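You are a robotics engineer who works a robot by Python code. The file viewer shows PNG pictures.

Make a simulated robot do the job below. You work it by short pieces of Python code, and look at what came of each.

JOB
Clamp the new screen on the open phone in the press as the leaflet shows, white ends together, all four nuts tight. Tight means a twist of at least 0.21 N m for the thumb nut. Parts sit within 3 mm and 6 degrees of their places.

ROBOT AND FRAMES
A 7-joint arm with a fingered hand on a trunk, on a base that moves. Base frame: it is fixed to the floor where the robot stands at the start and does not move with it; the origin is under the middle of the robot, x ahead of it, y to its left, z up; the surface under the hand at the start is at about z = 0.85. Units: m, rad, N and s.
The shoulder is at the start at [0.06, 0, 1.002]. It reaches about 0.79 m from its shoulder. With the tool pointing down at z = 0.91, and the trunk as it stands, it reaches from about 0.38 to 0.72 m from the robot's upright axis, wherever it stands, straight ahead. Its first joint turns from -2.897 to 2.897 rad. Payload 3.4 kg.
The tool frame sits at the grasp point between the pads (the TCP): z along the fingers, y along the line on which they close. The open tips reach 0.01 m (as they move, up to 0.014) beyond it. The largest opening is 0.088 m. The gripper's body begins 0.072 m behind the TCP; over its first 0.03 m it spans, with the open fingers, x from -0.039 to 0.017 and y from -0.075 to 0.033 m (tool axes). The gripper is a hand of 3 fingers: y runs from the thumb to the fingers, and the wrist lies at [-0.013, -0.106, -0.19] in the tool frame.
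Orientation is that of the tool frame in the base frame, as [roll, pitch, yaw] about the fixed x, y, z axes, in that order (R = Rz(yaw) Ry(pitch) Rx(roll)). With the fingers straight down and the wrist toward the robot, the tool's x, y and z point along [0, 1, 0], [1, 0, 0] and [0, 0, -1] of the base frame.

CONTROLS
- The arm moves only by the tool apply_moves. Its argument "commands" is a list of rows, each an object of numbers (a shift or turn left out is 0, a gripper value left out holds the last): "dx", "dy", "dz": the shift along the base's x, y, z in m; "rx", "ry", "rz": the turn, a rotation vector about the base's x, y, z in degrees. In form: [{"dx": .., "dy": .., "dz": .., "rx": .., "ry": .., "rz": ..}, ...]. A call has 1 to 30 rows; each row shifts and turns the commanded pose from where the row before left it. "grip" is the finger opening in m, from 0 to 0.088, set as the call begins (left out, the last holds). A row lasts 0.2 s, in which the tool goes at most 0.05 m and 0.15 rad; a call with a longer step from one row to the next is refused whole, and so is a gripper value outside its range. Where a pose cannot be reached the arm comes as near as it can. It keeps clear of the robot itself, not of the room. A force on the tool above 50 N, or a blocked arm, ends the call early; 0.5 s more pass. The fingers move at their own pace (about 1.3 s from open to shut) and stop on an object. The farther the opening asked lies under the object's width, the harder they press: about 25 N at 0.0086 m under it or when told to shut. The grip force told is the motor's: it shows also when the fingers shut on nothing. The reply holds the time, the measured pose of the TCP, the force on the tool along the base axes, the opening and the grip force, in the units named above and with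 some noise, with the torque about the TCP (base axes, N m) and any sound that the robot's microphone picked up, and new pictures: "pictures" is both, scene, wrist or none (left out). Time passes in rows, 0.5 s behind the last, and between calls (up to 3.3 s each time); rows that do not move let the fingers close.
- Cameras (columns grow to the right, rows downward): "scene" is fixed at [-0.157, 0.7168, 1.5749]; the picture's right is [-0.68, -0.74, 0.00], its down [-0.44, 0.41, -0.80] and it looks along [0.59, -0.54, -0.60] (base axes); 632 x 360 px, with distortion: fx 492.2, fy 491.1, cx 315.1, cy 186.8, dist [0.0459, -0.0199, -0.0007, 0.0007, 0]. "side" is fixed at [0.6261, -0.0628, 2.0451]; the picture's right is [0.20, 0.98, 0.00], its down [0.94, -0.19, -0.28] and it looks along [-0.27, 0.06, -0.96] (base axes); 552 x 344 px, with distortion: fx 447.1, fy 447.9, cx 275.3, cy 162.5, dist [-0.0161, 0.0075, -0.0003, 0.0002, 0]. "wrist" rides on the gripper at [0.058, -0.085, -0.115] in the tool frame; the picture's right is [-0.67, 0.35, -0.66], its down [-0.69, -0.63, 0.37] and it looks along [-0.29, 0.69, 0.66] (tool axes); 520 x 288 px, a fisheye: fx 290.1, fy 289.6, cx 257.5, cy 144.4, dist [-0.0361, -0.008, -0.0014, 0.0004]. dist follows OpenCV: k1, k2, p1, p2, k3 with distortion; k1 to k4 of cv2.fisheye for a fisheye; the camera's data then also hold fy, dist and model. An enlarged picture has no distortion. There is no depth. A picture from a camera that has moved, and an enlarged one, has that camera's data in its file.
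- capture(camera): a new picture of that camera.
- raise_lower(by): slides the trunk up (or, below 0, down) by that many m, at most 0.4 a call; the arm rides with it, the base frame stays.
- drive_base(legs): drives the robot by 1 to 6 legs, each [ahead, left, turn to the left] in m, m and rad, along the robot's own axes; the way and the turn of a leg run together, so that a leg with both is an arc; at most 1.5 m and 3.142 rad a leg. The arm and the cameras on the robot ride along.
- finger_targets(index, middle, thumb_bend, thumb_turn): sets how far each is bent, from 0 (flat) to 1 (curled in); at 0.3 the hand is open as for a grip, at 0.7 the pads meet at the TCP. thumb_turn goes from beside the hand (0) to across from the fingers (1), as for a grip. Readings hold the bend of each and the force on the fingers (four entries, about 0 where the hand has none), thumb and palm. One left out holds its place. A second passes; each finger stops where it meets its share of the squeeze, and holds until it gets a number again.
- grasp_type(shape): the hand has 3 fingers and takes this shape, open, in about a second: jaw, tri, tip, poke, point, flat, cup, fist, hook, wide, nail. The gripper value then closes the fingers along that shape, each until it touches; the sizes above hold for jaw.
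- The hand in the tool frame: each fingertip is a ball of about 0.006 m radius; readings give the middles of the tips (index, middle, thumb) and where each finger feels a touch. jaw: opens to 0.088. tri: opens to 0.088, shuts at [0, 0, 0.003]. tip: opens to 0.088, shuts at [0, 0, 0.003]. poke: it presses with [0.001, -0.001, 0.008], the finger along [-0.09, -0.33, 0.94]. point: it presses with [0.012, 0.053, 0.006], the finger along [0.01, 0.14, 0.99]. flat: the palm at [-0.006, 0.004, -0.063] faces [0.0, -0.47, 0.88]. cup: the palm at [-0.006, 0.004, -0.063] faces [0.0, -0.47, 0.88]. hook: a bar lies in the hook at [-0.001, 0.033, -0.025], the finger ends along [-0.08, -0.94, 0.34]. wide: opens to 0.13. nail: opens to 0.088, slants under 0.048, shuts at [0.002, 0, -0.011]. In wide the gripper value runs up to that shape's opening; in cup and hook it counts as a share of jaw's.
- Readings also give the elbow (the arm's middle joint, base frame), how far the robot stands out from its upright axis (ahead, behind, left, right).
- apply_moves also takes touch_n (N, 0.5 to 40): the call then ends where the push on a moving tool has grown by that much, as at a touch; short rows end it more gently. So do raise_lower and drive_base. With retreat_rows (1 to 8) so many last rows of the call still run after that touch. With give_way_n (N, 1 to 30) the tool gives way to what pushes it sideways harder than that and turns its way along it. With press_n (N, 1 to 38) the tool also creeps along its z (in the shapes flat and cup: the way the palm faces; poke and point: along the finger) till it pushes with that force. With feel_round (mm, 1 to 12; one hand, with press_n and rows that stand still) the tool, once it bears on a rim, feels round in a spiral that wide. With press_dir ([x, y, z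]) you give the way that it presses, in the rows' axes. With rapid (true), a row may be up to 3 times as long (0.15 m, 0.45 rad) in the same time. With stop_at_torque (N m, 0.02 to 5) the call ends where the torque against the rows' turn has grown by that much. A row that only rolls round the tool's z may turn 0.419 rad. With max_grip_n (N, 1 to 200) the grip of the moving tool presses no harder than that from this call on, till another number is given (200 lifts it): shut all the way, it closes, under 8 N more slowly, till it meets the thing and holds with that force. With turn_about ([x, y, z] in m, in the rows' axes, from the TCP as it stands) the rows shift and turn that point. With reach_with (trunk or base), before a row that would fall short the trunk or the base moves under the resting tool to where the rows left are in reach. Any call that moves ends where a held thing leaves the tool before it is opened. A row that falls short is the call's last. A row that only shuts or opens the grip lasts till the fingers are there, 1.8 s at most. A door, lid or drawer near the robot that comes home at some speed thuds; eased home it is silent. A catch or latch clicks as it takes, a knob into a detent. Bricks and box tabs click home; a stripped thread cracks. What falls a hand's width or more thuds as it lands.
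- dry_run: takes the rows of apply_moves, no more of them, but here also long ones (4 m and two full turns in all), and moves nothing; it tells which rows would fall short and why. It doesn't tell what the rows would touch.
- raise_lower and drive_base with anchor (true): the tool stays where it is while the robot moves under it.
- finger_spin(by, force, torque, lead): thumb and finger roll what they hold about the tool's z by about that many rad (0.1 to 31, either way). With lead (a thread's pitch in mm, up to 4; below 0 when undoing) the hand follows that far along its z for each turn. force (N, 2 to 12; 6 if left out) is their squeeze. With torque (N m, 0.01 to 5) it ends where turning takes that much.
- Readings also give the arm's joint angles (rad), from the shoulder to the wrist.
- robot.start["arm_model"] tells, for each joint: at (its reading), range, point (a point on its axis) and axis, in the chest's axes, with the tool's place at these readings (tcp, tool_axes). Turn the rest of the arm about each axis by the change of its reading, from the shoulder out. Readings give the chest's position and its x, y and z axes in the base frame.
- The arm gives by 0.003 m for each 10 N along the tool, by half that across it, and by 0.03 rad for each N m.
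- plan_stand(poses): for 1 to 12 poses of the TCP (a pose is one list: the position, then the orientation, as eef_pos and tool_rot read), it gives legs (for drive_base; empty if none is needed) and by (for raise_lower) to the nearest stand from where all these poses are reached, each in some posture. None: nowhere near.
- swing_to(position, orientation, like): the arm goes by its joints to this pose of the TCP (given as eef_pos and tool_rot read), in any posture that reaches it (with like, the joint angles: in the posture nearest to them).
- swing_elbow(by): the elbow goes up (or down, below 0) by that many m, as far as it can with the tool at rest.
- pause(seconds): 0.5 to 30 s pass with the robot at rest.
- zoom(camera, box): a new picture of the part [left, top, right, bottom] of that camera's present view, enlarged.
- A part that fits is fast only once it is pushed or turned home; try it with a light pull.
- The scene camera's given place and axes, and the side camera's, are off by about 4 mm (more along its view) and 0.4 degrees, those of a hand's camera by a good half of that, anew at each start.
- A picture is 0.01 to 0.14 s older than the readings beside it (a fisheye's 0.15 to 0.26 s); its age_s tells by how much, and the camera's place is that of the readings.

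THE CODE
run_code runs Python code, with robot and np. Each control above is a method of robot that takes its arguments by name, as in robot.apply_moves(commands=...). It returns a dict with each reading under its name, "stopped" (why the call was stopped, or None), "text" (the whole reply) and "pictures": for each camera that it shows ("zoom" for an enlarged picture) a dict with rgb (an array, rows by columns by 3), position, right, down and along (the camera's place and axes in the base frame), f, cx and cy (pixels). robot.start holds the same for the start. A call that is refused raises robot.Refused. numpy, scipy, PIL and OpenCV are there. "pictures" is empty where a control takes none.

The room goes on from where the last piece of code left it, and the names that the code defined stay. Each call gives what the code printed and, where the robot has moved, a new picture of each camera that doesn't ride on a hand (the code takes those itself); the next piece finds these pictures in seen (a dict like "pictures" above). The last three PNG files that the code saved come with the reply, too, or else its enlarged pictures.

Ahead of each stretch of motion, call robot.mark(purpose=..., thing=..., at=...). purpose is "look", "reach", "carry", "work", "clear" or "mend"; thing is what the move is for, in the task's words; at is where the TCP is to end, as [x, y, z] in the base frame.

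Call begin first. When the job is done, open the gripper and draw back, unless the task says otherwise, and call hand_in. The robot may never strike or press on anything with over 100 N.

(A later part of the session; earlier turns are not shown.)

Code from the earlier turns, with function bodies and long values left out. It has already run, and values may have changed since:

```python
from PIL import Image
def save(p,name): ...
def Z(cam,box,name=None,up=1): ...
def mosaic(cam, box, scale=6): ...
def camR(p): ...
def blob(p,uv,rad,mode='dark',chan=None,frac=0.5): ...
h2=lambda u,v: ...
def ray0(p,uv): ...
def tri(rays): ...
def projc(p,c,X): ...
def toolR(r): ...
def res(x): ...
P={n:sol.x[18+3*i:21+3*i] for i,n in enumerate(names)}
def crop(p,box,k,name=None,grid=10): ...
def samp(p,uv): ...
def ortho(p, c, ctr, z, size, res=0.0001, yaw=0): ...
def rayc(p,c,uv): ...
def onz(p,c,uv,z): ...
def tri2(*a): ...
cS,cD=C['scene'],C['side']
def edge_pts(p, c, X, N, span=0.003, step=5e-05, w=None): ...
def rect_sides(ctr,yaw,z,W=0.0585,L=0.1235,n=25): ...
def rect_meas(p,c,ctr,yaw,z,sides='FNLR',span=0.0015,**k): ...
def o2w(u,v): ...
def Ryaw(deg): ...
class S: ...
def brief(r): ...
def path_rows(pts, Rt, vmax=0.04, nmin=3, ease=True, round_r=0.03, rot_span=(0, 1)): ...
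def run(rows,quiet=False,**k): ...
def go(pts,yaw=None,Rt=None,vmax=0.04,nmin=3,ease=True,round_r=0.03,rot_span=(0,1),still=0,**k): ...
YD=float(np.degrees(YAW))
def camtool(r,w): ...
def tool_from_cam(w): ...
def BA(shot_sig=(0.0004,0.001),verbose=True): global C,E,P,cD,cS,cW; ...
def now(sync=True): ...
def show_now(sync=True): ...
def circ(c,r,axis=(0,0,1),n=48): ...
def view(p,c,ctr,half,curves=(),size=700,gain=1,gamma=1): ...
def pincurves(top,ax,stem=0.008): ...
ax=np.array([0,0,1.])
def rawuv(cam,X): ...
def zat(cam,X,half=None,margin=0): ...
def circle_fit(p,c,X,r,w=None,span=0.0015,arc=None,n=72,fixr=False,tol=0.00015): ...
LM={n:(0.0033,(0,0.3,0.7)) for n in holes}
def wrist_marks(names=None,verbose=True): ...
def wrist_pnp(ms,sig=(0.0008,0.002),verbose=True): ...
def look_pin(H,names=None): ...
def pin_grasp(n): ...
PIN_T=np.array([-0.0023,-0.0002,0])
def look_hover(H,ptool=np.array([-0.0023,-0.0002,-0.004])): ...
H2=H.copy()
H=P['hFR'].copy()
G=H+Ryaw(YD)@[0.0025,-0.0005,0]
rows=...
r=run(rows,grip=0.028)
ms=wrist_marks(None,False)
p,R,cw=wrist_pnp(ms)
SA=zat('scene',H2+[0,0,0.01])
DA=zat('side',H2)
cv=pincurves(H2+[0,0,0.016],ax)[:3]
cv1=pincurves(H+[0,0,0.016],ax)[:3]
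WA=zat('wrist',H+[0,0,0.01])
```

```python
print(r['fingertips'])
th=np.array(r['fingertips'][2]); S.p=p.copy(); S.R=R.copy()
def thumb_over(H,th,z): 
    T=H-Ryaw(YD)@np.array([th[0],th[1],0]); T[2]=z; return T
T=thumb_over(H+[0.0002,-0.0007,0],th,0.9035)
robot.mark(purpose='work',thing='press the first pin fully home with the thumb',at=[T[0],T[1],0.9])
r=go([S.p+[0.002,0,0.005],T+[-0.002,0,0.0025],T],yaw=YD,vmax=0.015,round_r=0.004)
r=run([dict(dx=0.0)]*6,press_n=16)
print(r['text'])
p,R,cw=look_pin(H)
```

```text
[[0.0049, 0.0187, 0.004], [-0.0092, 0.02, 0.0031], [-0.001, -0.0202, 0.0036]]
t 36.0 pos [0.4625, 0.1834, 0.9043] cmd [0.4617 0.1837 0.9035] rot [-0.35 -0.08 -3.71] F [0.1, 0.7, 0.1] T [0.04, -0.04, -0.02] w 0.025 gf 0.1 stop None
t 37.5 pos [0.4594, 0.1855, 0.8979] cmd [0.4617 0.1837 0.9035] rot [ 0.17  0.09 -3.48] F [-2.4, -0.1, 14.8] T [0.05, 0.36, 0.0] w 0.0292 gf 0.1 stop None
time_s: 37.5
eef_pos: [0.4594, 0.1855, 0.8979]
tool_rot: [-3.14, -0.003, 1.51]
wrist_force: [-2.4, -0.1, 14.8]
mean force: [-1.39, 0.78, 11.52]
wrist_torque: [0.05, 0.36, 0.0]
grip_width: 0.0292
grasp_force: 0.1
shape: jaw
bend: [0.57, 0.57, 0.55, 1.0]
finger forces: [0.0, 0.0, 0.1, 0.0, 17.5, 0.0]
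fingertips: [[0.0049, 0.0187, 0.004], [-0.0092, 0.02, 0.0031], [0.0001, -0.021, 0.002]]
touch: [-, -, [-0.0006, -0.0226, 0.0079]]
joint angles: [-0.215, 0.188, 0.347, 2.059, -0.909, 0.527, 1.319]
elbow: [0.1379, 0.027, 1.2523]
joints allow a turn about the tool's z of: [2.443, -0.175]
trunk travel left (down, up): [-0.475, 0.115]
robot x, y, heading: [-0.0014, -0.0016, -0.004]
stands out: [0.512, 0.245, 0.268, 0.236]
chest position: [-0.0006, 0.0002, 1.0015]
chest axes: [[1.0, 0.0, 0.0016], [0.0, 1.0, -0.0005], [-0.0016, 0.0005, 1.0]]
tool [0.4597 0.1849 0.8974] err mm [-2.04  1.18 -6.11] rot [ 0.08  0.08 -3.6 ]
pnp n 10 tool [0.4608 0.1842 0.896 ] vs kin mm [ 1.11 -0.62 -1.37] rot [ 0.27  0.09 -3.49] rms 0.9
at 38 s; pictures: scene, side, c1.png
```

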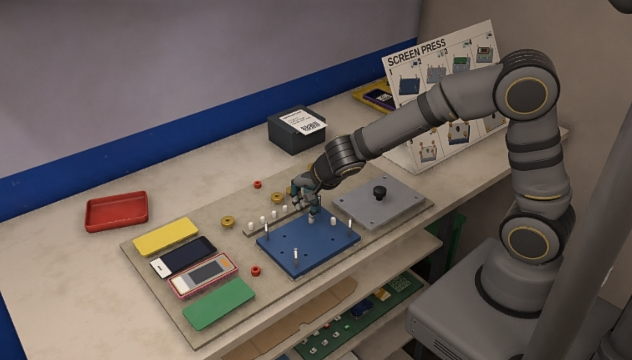

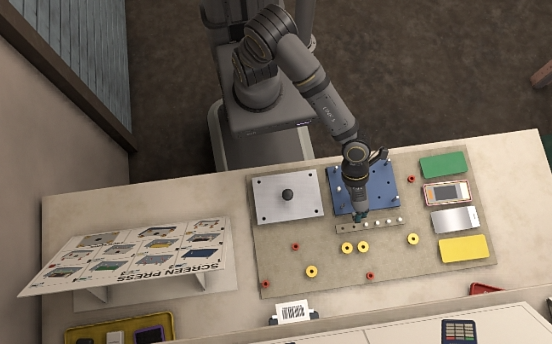

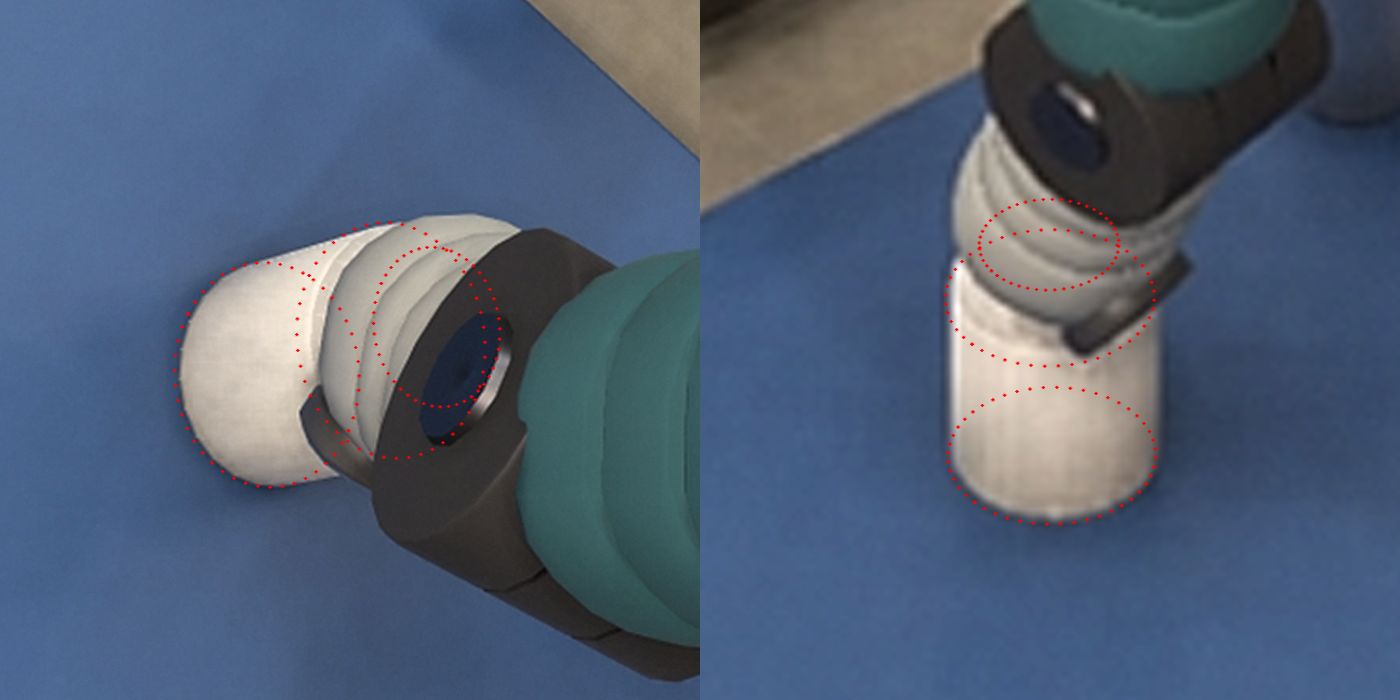

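```python
S.p=p.copy()+[0.001,0,-0.007]; S.R=Ryaw(YD)
G=pin_grasp('p4')
robot.mark(purpose='reach',thing='third pin',at=G.tolist())
r=go([S.p+[0,0,0.022],G+[0,0,0.027],G+[0,0,0.016]],yaw=YD,vmax=0.02,round_r=0.012,still=1)
show_now(False); LM.pop('hR',None)
ms=wrist_marks(None,True); p,R,cw=wrist_pnp(ms)
def seated_pic(hs,name='c1.png'):
    ims=[]
    for h in hs:
        Hh=P[h]; cv=pincurves(Hh+[0,0,0.016],ax)[:3]
        ims.append(np.vstack([view(zat('scene',Hh+[0,0,0.01]),cS,Hh+[0,0,0.008],0.015,cv,gain=1.2,size=400),view(zat('side',Hh),cD,Hh+[0,0,0.008],0.015,cv,size=400)]))
    Image.fromarray(np.hstack(ims)).save(name)
seated_pic(['hFR','hR'])
```

```text
t 39.2 pos [0.5094, 0.2036, 0.9023] cmd [0.5092 0.2041 0.9   ] rot [ 0.06  0.09 -3.48] F [0.3, 0.6, 0.2] T [-0.04, -0.01, 0.03] w 0.0279 gf 0.0 stop None
tool [0.5094 0.2042 0.9023] err mm [0.2  0.04 2.32] rot [ 0.17  0.07 -3.58]
hFL [-0.41  0.98] 3.4 1.0
sFL [-0.22  1.19] 3.0 1.0
p1 [-0.17  1.03] 4.32 0.78
p2 [-0.34  0.92] 4.31 0.81
p3 [-0.52  0.8 ] 4.32 0.79
p4 [-0.51  0.71] 4.33 0.71
r2 [0.29 0.17] 4.59 0.99
r4 [-0.82 -0.07] 4.72 0.35
pnp n 7 tool [0.51   0.2032 0.9019] vs kin mm [ 0.66 -0.91 -0.38] rot [ 0.16  0.13 -3.46] rms 0.66
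at 39 s; pictures: scene, side, c1.png
```

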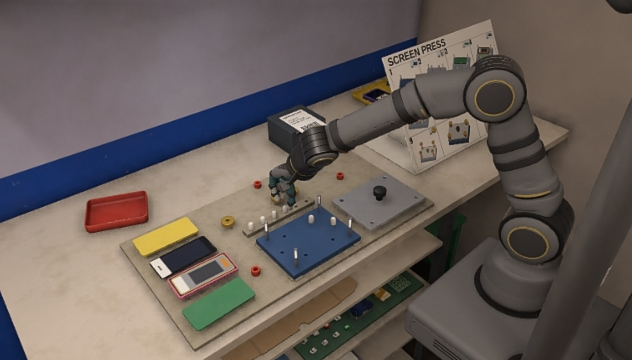

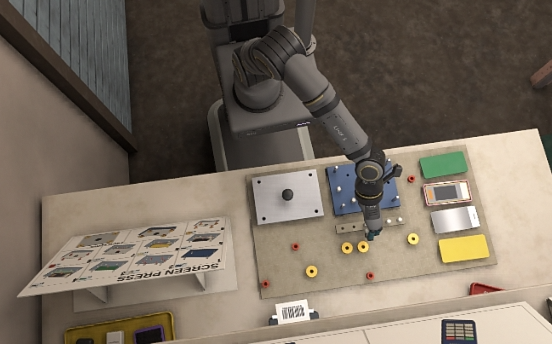

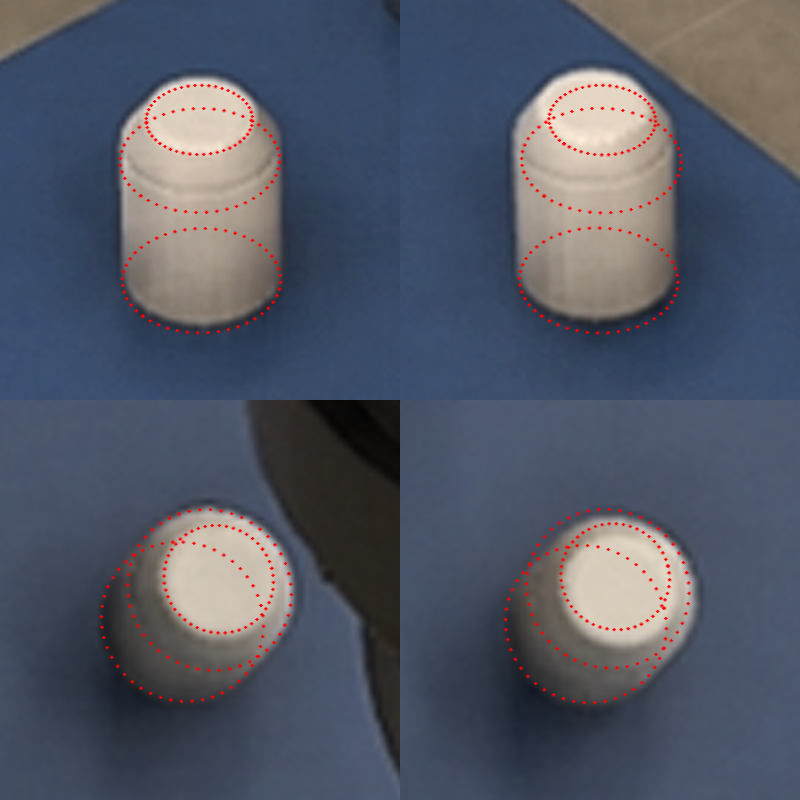

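```python
def pin_grasp(n):
    G=P[n].copy(); G[2]=0.8845; return G+Ryaw(YD)@[0.0014,-0.0005,0]
def pick_and_hover(pn,hn,p,zc=0.925):
    LM.pop(pn,None)
    S.p=p.copy()
    go(pin_grasp(pn),nmin=3)
    r=run([dict(dx=0.0)],grip=0.0,max_grip_n=8.5)
    print(r['fingertips'],r['finger forces'])
    H=P[hn].copy()
    T=H-Ryaw(YD)@PIN_T; T[2]=0.8985
    robot.mark(purpose='carry',thing='pin into its hole in the base',at=[T[0],T[1],0.886])
    q=S.p.copy()
    r=go([q+[0,0,0.022],[q[0]-0.008,q[1],zc],[T[0]+0.003,T[1],zc],T],vmax=0.03,round_r=0.02,still=1)
    print(r['fingertips'],r['finger forces'],r.get('touch'))
    return H,look_hover(H,np.array([-0.0023,-0.0002,-0.0035]))
H,(p,R,cw)=pick_and_hover('p4','hNR',p,zc=0.928)
```

```text
t 40.3 pos [0.5085, 0.2032, 0.8836] cmd [0.5091 0.203  0.8845] rot [ 0.06  0.09 -3.48] F [0.8, 0.1, 0.3] T [0.02, -0.03, 0.01] w 0.0279 gf 0.0 stop None
t 42.0 pos [0.5087, 0.2041, 0.8854] cmd [0.5091 0.203  0.8845] rot [ 0.06  0.09 -3.48] F [0.6, 0.0, 0.2] T [0.02, -0.02, -0.03] w 0.0068 gf 6.1 stop None
[[0.0052, 0.0062, 0.0031], [-0.0104, 0.0085, 0.003], [0.0005, -0.0112, 0.0012]] [2.2, 2.6, 0.0, 0.1, 3.8, 0.0]
t 44.5 pos [0.3685, 0.1922, 0.8984] cmd [0.3699 0.1914 0.8985] rot [ 0.06  0.03 -3.48] F [-0.4, -0.1, 0.1] T [0.05, -0.02, 0.01] w 0.0058 gf 5.5 stop None
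[[0.0052, 0.0045, 0.0032], [-0.0099, 0.0071, 0.0026], [0.0005, -0.0112, 0.0012]] [2.5, 3.6, 0.0, 0.0, 4.7, 0.0] [[0.0004, 0.0023, 0.0032], [-0.0078, 0.004, 0.004], [-0.0013, -0.0058, 0.0029]]
tool [0.3681 0.1926 0.9003] err mm [-1.83  1.27  1.8 ] rot [-0.04  0.03 -3.58]
pnp n 10 tool [0.3691 0.1912 0.8995] vs kin mm [ 0.99 -1.43 -0.84] rot [ 0.19 -0.02 -3.51] rms 0.88
pin top [0.3688 0.1889 0.903 ] minus hole mm [-0.84 -0.17 27.93]
at 44 s; pictures: scene, side, c1.png
```

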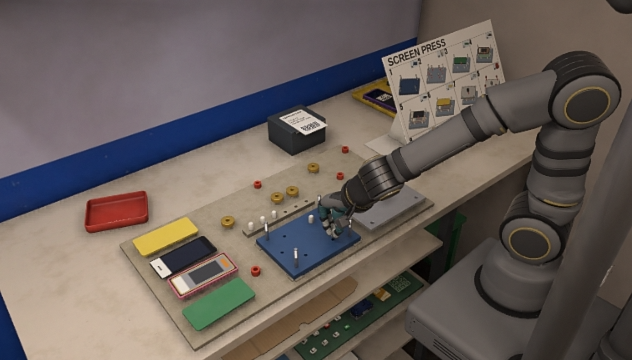

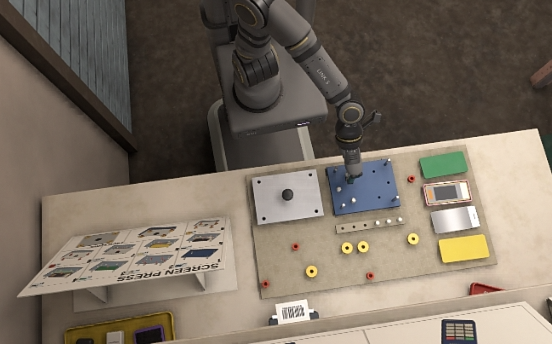

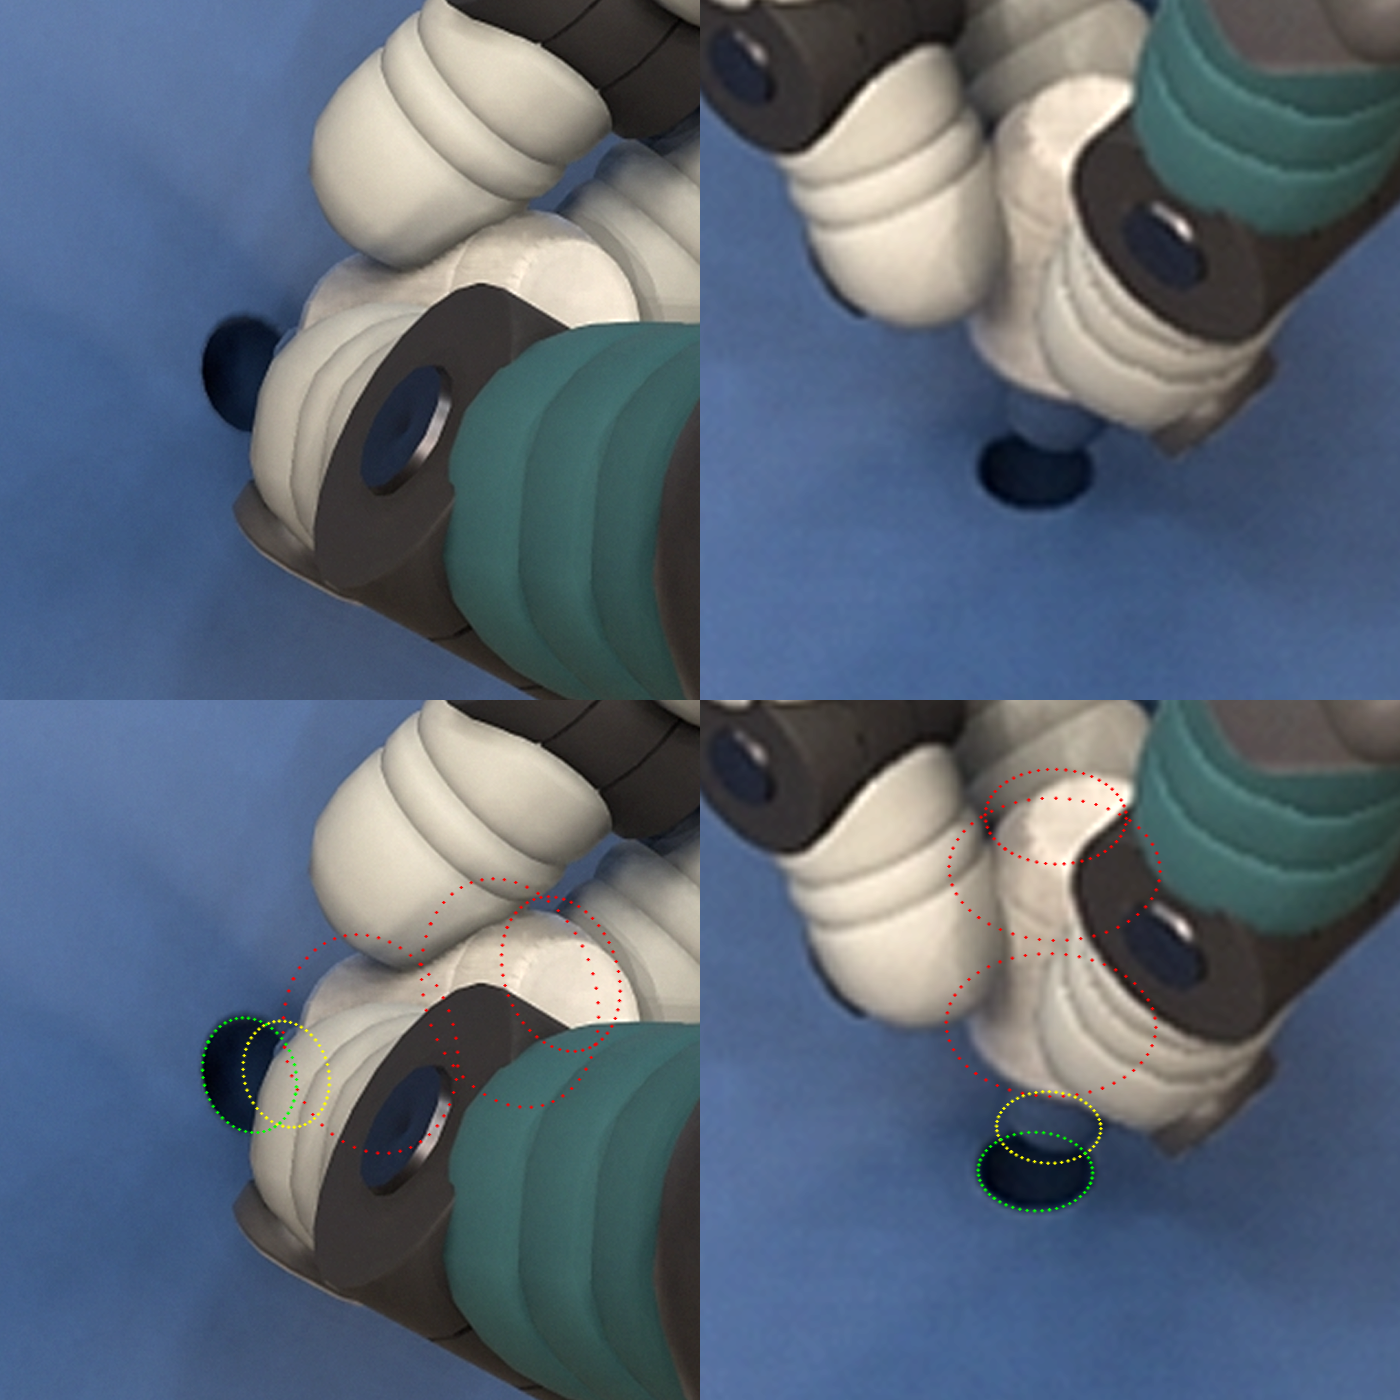

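```python
S.p=p.copy()
r=run([dict(dx=0.0008,dy=0.00085,dz=-0.001),dict(dz=-0.0015)]+[dict(dz=-0.0018)]*5,touch_n=3.5)
LM.pop('hNR',None)
print(r['fingertips'],r['finger forces'],r.get('touch'))
p,R,cw=look_pin(H)
```

```text
t 46.3 pos [0.3694, 0.1914, 0.8922] cmd [0.3699 0.1921 0.888 ] rot [ 0.06  0.09 -3.48] F [0.9, -0.1, 0.1] T [-0.02, 0.01, -0.06] w 0.0053 gf 8.0 stop stopped in row 7: the force on the tool changed by as much as was asked; the commanded pose now lies on the row's line, as far along as the tool got
[[0.0052, 0.0045, 0.0032], [-0.0092, 0.008, 0.0037], [-0.0001, -0.0104, 0.0027]] [2.6, 5.6, 0.1, 0.0, 6.4, 0.0] [[0.0023, 0.0023, 0.003], [-0.0065, 0.0051, 0.0039], [-0.001, -0.0057, 0.0018]]
tool [0.369  0.1927 0.8912] err mm [-0.89  0.63  3.22] rot [ 0.03  0.06 -3.71]
pnp n 8 tool [0.3704 0.1922 0.8911] vs kin mm [ 1.43 -0.53 -0.07] rot [ 0.2  -0.05 -3.53] rms 0.79
at 46 s; pictures: scene, side, c1.png
```

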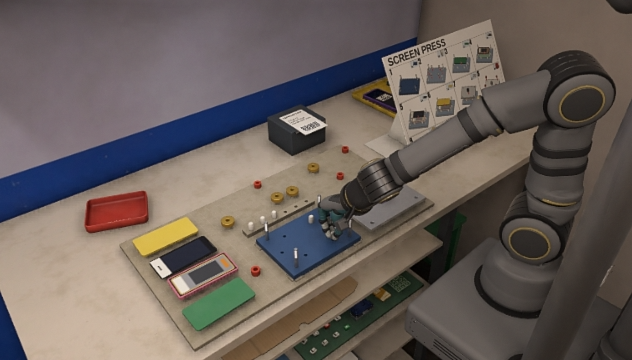

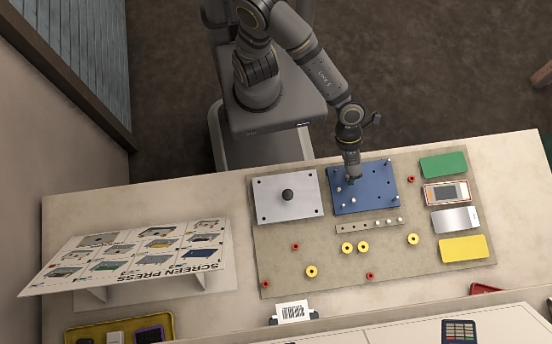

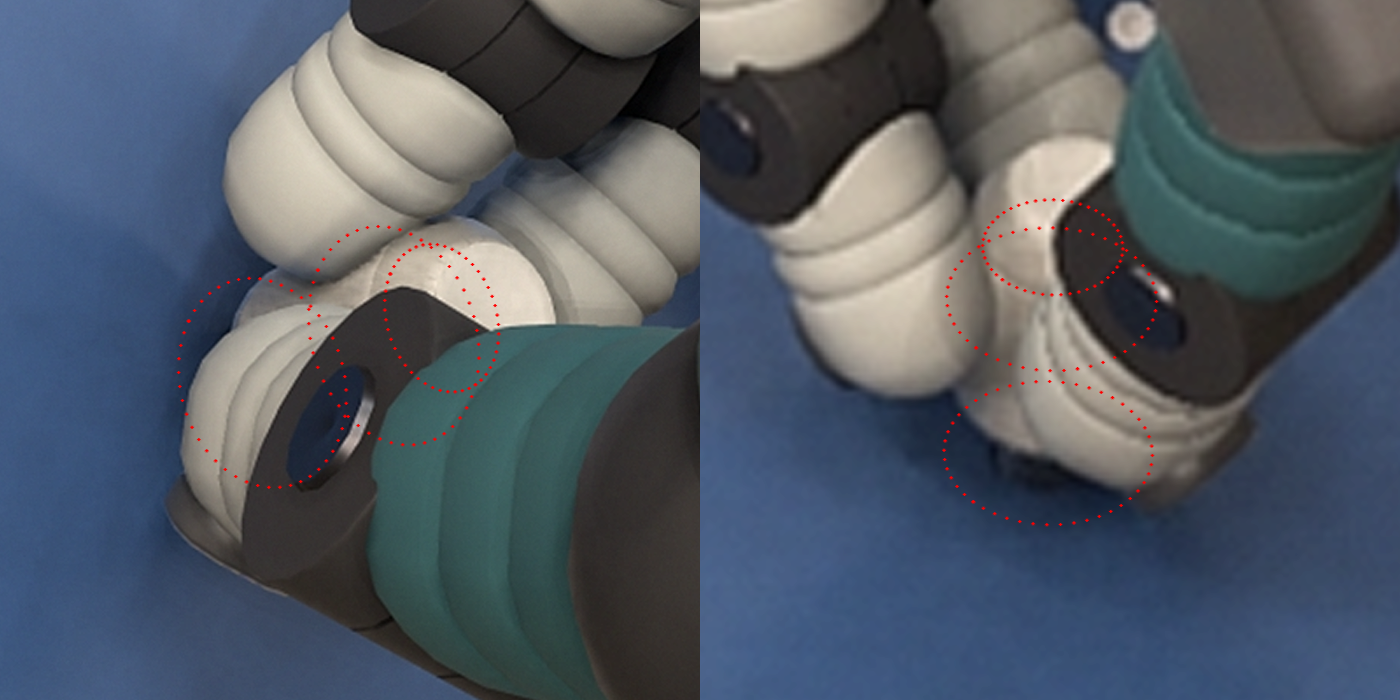

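```python
robot.mark(purpose='work',thing='press the third pin home',at=[0.3708,0.1927,0.886])
S.p=p.copy()
r=run([dict(dx=0.0003,dy=0.0006)]+[dict(dx=0.0)]*8,press_n=15,max_grip_n=11,grip=0.0)
print([l for l in r['text'].split('\n') if l.startswith(('heard','mean','finger'))])
p,R,cw=look_pin(H)
```

```text
t 48.7 pos [0.3714, 0.1939, 0.8829] cmd [0.3707 0.1928 0.8911] rot [ 0.1  -0.5  -3.31] F [1.9, 0.4, 13.6] T [-0.07, -0.04, 0.03] w 0.0056 gf 11.3 stop None
['mean force: [1.92, -0.93, 10.38]', 'finger forces: [4.6, 11.2, 0.1, 0.0, 10.1, 0.0]', 'fingertips: [[0.0041, 0.0019, 0.0016], [-0.0096, 0.0081, 0.0032], [-0.0003, -0.0081, 0.0016]]', 'heard: snap']
tool [0.3709 0.1939 0.8845] err mm [ 0.14  1.18 -6.65] rot [ 0.   -0.38 -3.55]
pnp n 4 tool [0.3708 0.1933 0.8832] vs kin mm [-0.06 -0.63 -1.25] rot [-0.13 -0.33 -3.35] rms 0.87
at 49 s; pictures: scene, side, c1.png
```

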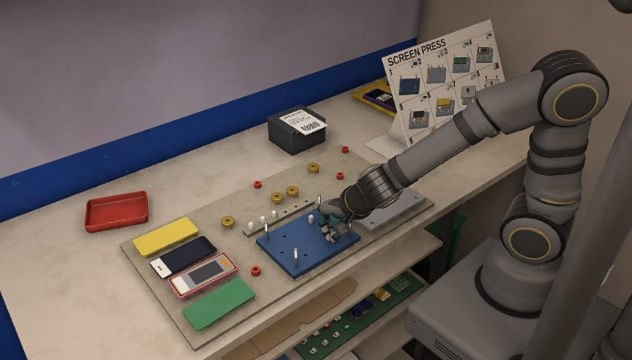

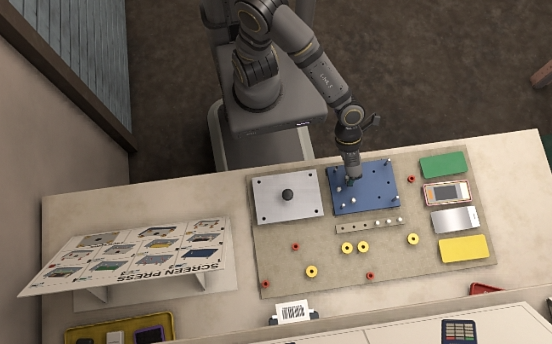

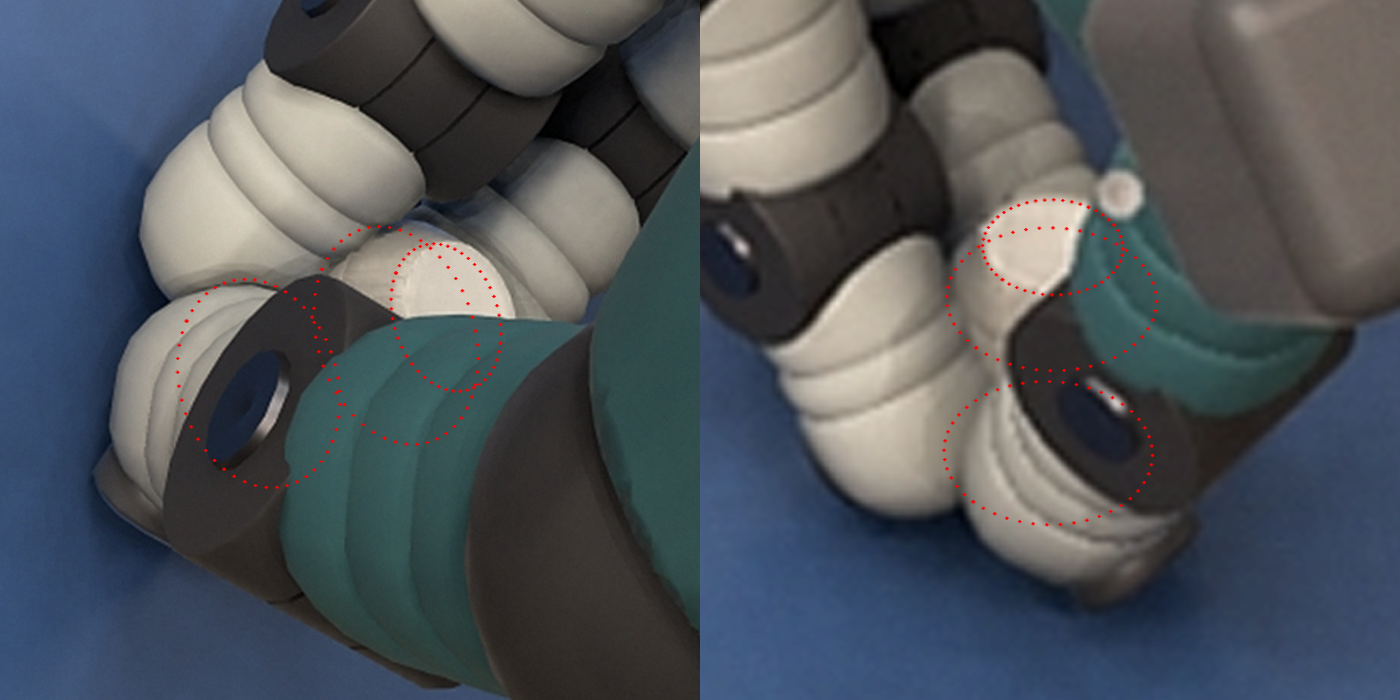

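```python
def release_pin(p,dzs=(0.0025,0.0025),width=0.024,rise=0.021):
    robot.mark(purpose='clear',thing='pin',at=[p[0],p[1],p[2]+rise])
    run([dict(dz=d) for d in dzs],quiet=True)
    S.p=p.copy()+[0,0,0.0003]; S.R=Ryaw(YD)
    r=run([dict(dx=0.0)]*2+path_rows([S.p+[0,0,rise]],Ryaw(YD),vmax=0.015),grip=width)
    show_now(False); ms=wrist_marks(None,False); return wrist_pnp(ms)
p,R,cw=release_pin(p)
WA=zat('wrist',H+[0,0,0.01]); SA=zat('scene',H+[0,0,0.01]); cv=pincurves(H+[0,0,0.016],ax)[:3]
Image.fromarray(np.hstack([view(WA,cw,H+[0,0,0.008],0.02,cv,gain=1.2),view(SA,cS,H+[0,0,0.008],0.02,cv,gain=1.2)])).save('c1.png')
```

```text
t 52.3 pos [0.3699, 0.1933, 0.9023] cmd [0.3708 0.1933 0.9045] rot [-0.06 -0.15 -3.43] F [0.0, -0.5, 0.2] T [-0.01, -0.01, 0.0] w 0.0242 gf 0.0 stop None
tool [0.3699 0.1932 0.9024] err mm [-0.96 -0.11 -2.08] rot [ 0.1  -0.09 -3.59]
pnp n 8 tool [0.3701 0.1928 0.9019] vs kin mm [ 0.26 -0.35 -0.54] rot [ 0.16 -0.17 -3.43] rms 0.67
at 52 s; pictures: scene, side, c1.png
```

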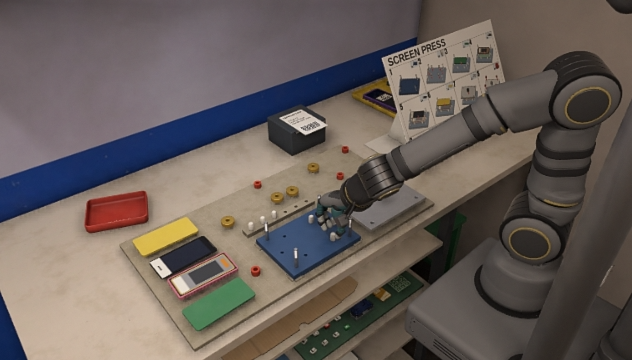

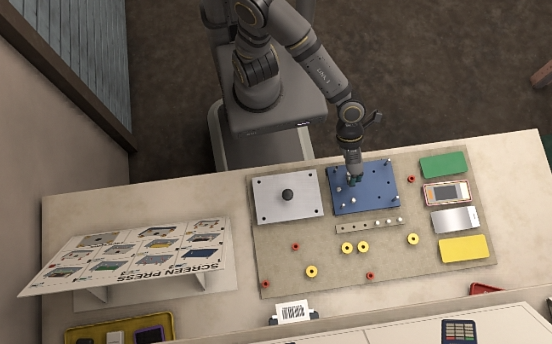

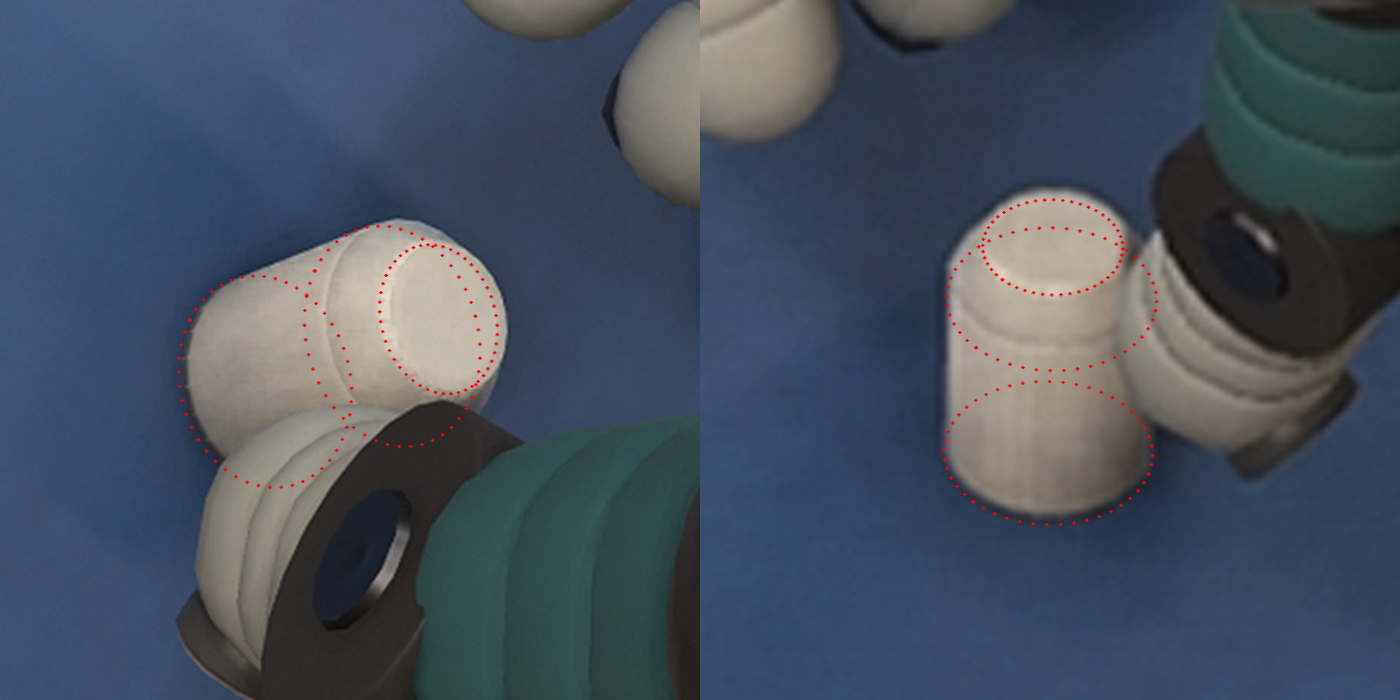

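```python
S.p=p.copy(); S.R=R.copy()
H2=P['hR'].copy(); T=thumb_over(H2+[0.0006,0.0002,0],np.array([0,-0.0105]),0.9045)
robot.mark(purpose='work',thing='press the second pin fully home with the thumb',at=[T[0],T[1],0.897])
r=go([S.p+[0.003,-0.002,0.006],T+[-0.004,0.004,0.004],T],yaw=YD,vmax=0.02,round_r=0.005,grip=0.008)
print(r['fingertips'])
show_now(False); ms=wrist_marks(None,False); p,R,cw=wrist_pnp(ms)
th=np.array(r['fingertips'][2]); X=p+R@th; print('thumb',X,'vs hole mm',(X-H2)*1000)
WA=zat('wrist',H2+[0,0,0.015],half=0.05); SA=zat('scene',H2+[0,0,0.02]); DA=zat('side',H2+[0.02,0,0.02])
Image.fromarray(np.hstack([view(WA,cw,H2+[0,0,0.02],0.04,gain=1.2,size=600),view(SA,cS,H2+[0,0,0.02],0.04,gain=1.2,size=600),view(DA,cD,H2+[0.02,0,0.02],0.04,size=600)])).save('c1.png')
```

```text
t 53.7 pos [0.4138, 0.1537, 0.9051] cmd [0.4145 0.154  0.9045] rot [-0.06 -0.15 -3.43] F [0.2, 1.4, 0.7] T [0.0, 0.0, -0.01] w 0.0087 gf 0.1 stop None
[[0.005, 0.0103, 0.0043], [-0.0099, 0.0105, 0.0024], [-0.0001, -0.0106, 0.0023]]
tool [0.415  0.1552 0.9061] err mm [0.51 1.18 1.55] rot [ 0.05 -0.21 -3.56]
pnp n 4 tool [0.4141 0.1541 0.9052] vs kin mm [-0.89 -1.15 -0.87] rot [-0.08 -0.19 -3.41] rms 0.8
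thumb [0.4036 0.1546 0.9029] vs hole mm [ 0.1202  0.0982 27.8241]
at 54 s; pictures: scene, side, c1.png
```

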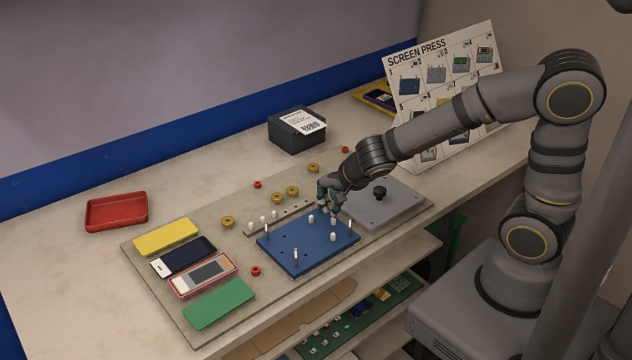

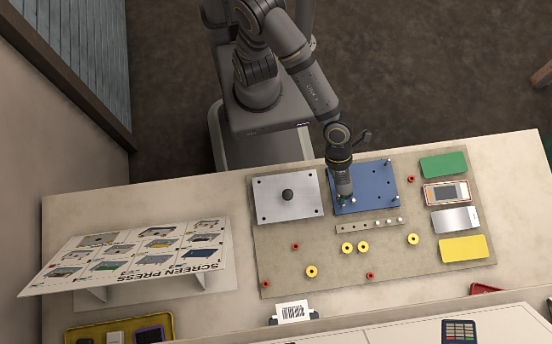

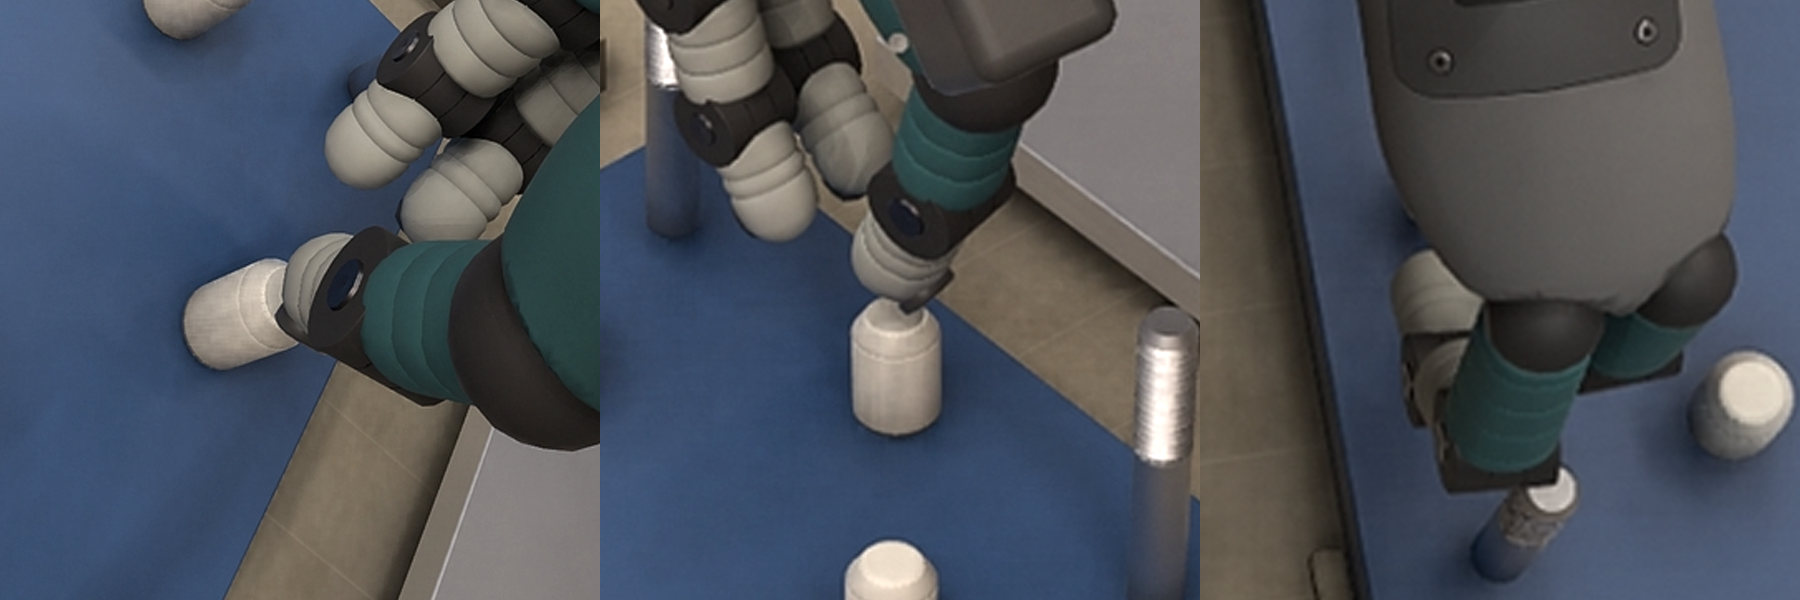

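```python
S.p=p.copy(); S.R=R.copy()
T=thumb_over(H2+[0.0015,0.0002,0],np.array([0.005,0.0103]),0.9035)
robot.mark(purpose='work',thing='press the second pin fully home with the index',at=[T[0],T[1],0.897])
r=go([T+[0.003,0.0005,0.002],T],yaw=YD,vmax=0.015,round_r=0.003)
r=run([dict(dx=0.0)]*5,press_n=14)
print([l for l in r['text'].split('\n') if l.startswith(('heard','mean','finger','touch'))])
p,R,cw=look_pin(H2)
```

```text
t 55.0 pos [0.3947, 0.1499, 0.9034] cmd [0.3943 0.1503 0.9035] rot [-0.05  0.21 -3.83] F [0.4, 0.2, -0.8] T [0.02, 0.0, 0.03] w 0.0087 gf 0.1 stop None
t 56.6 pos [0.3952, 0.1496, 0.9008] cmd [0.3943 0.1503 0.9035] rot [ 0.16 -0.27 -3.94] F [0.6, 0.3, 14.0] T [0.07, -0.17, -0.01] w 0.0096 gf 0.2 stop None
['mean force: [1.1, -0.41, 10.75]', 'finger forces: [13.8, 0.1, 0.1, 0.0, 0.0, 0.1]', 'fingertips: [[0.0048, 0.0091, 0.0028], [-0.0099, 0.0105, 0.0024], [-0.0001, -0.0106, 0.0023]]', 'touch: [[0.0057, 0.0089, 0.0085], -, -]']
tool [0.3952 0.1514 0.9007] err mm [ 0.81  1.07 -2.79] rot [ 0.26 -0.41 -3.99]
pnp n 2 tool [0.3951 0.1497 0.8981] vs kin mm [-0.09 -1.7  -2.57] rot [ 0.21 -0.36 -3.97] rms 1.23
at 57 s; pictures: scene, side, c1.png
```

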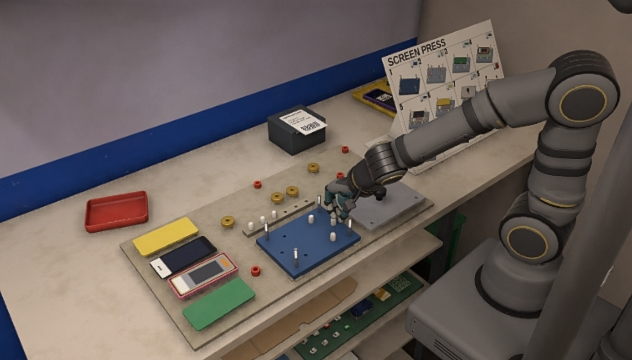

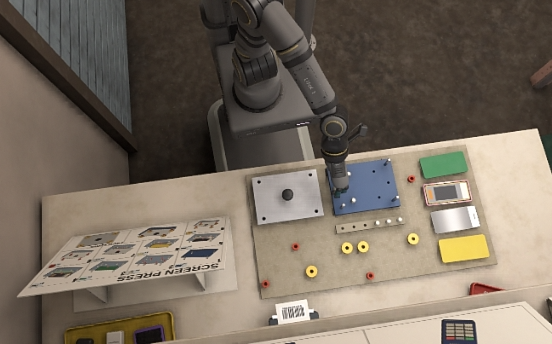

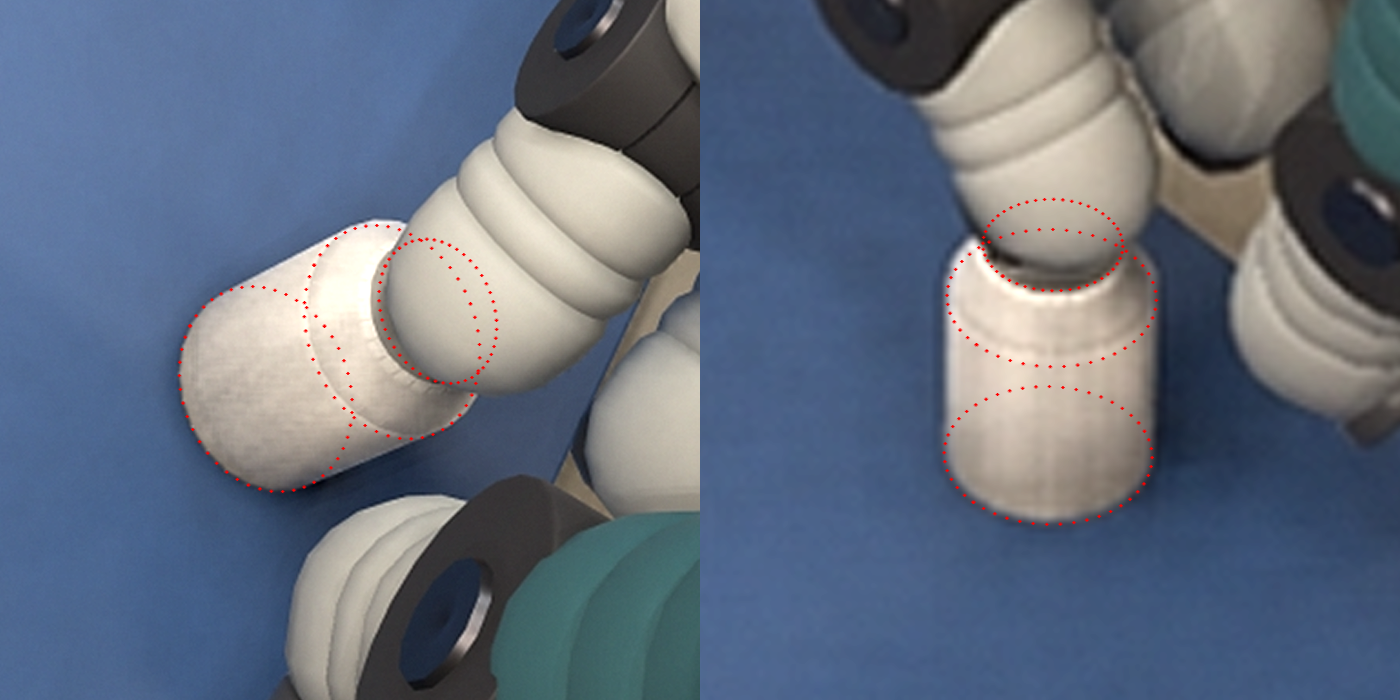

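```python
S.p=np.array([0.395,0.150,0.8935]); S.R=Ryaw(YD-0.25)
G=pin_grasp('p3')
robot.mark(purpose='reach',thing='fourth pin',at=G.tolist())
r=go([S.p+[0,0,0.022],[0.42,0.205,0.922],G+[0,0,0.034],G+[0,0,0.016]],yaw=YD,vmax=0.03,round_r=0.02,still=1,grip=0.028)
show_now(False)
for h in ['hFR','hR','hNR']:
    P['q'+h]=P[h]+[0,0,0.0165]; LM['q'+h]=(0.0043,None)
ms=wrist_marks(None,True); p,R,cw=wrist_pnp(ms)
seated_pic(['hFR','hR','hNR'],'c2.png')
```

```text
t 59.4 pos [0.5107, 0.2355, 0.9002] cmd [0.511  0.2329 0.9005] rot [-0.34  0.27 -3.37] F [-0.2, 0.4, -0.4] T [-0.03, 0.0, -0.01] w 0.0289 gf 0.1 stop None
tool [0.5099 0.234  0.8997] err mm [-1.1   1.05 -0.8 ] rot [-0.21  0.36 -3.47]
hFL [-1.66  1.19] 3.37 1.0
sFL [-1.44  1.27] 2.98 1.0
p1 [-1.63  1.31] 4.3 0.82
p2 [-1.73  1.27] 4.3 0.83
p3 [-1.83  1.29] 4.32 0.64
r2 [-0.17  0.03] 4.5 0.33
r4 [0.77 0.13] 4.63 0.33
pnp n 5 tool [0.5115 0.2327 0.8998] vs kin mm [ 1.6  -1.22  0.14] rot [-0.24  0.24 -3.45] rms 0.7
at 59 s; pictures: scene, side, c2.png
```

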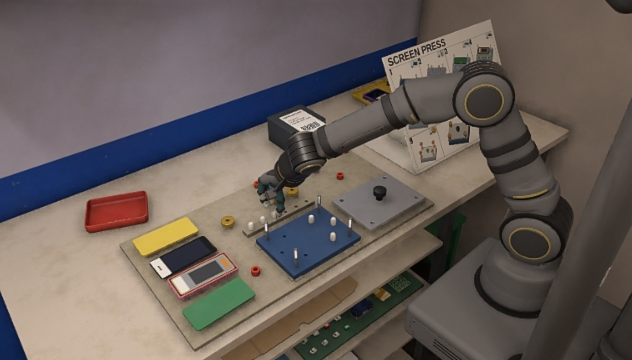

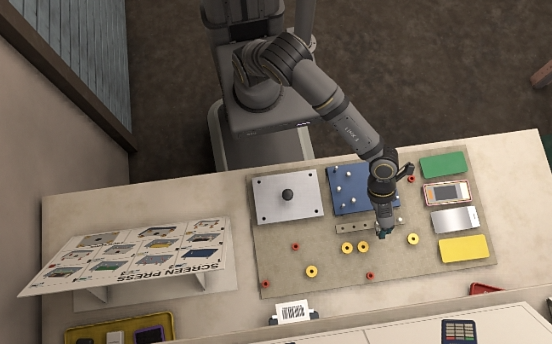

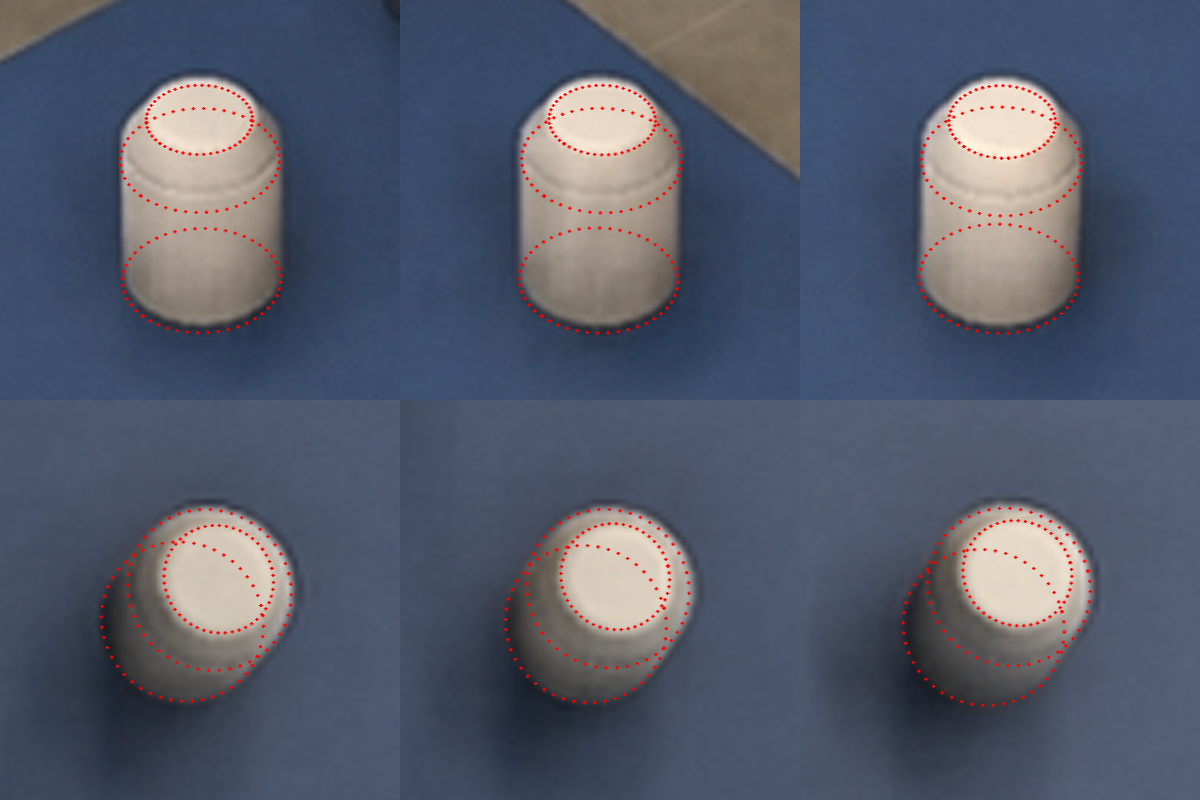

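```python
PIN_T=np.array([-0.0026,-0.0006,0])
S.R=Ryaw(YD)
H,(p,R,cw)=pick_and_hover('p3','hNL',p,zc=0.925)
```

```text
t 60.5 pos [0.5096, 0.2336, 0.885] cmd [0.511  0.2329 0.8845] rot [-0.34  0.27 -3.37] F [-0.6, 0.3, -0.6] T [0.03, 0.01, -0.02] w 0.0289 gf 0.0 stop None
t 62.4 pos [0.5103, 0.2336, 0.8839] cmd [0.511  0.2329 0.8845] rot [-0.34  0.27 -3.37] F [-0.1, 0.0, -0.6] T [-0.01, -0.01, -0.01] w 0.0063 gf 6.1 stop None
[[0.0045, 0.0045, 0.003], [-0.0092, 0.0093, 0.0026], [0.0005, -0.0089, 0.0022]] [2.4, 3.7, 0.1, 0.1, 4.2, 0.0]
t 65.0 pos [0.3736, 0.2635, 0.8994] cmd [0.3748 0.2635 0.8985] rot [-0.34  0.27 -3.37] F [0.6, -0.5, 0.2] T [0.0, 0.0, -0.01] w 0.0054 gf 5.8 stop None
[[0.0051, 0.004, 0.0031], [-0.0102, 0.0077, 0.0033], [-0.0007, -0.0101, 0.0018]] [2.3, 3.4, 0.0, 0.0, 4.4, 0.0] [[0.0007, 0.0022, 0.0027], [-0.0071, 0.0052, 0.003], [-0.002, -0.0063, 0.0017]]
tool [0.373  0.2645 0.899 ] err mm [-1.84  0.96  0.52] rot [-0.14  0.22 -3.42]
pnp n 10 tool [0.3735 0.2631 0.8983] vs kin mm [ 0.51 -1.33 -0.72] rot [-0.08  0.2  -3.31] rms 0.72
pin top [0.3732 0.2609 0.9018] minus hole mm [-0.88 -0.09 26.81]
at 65 s; pictures: scene, side, c1.png
```

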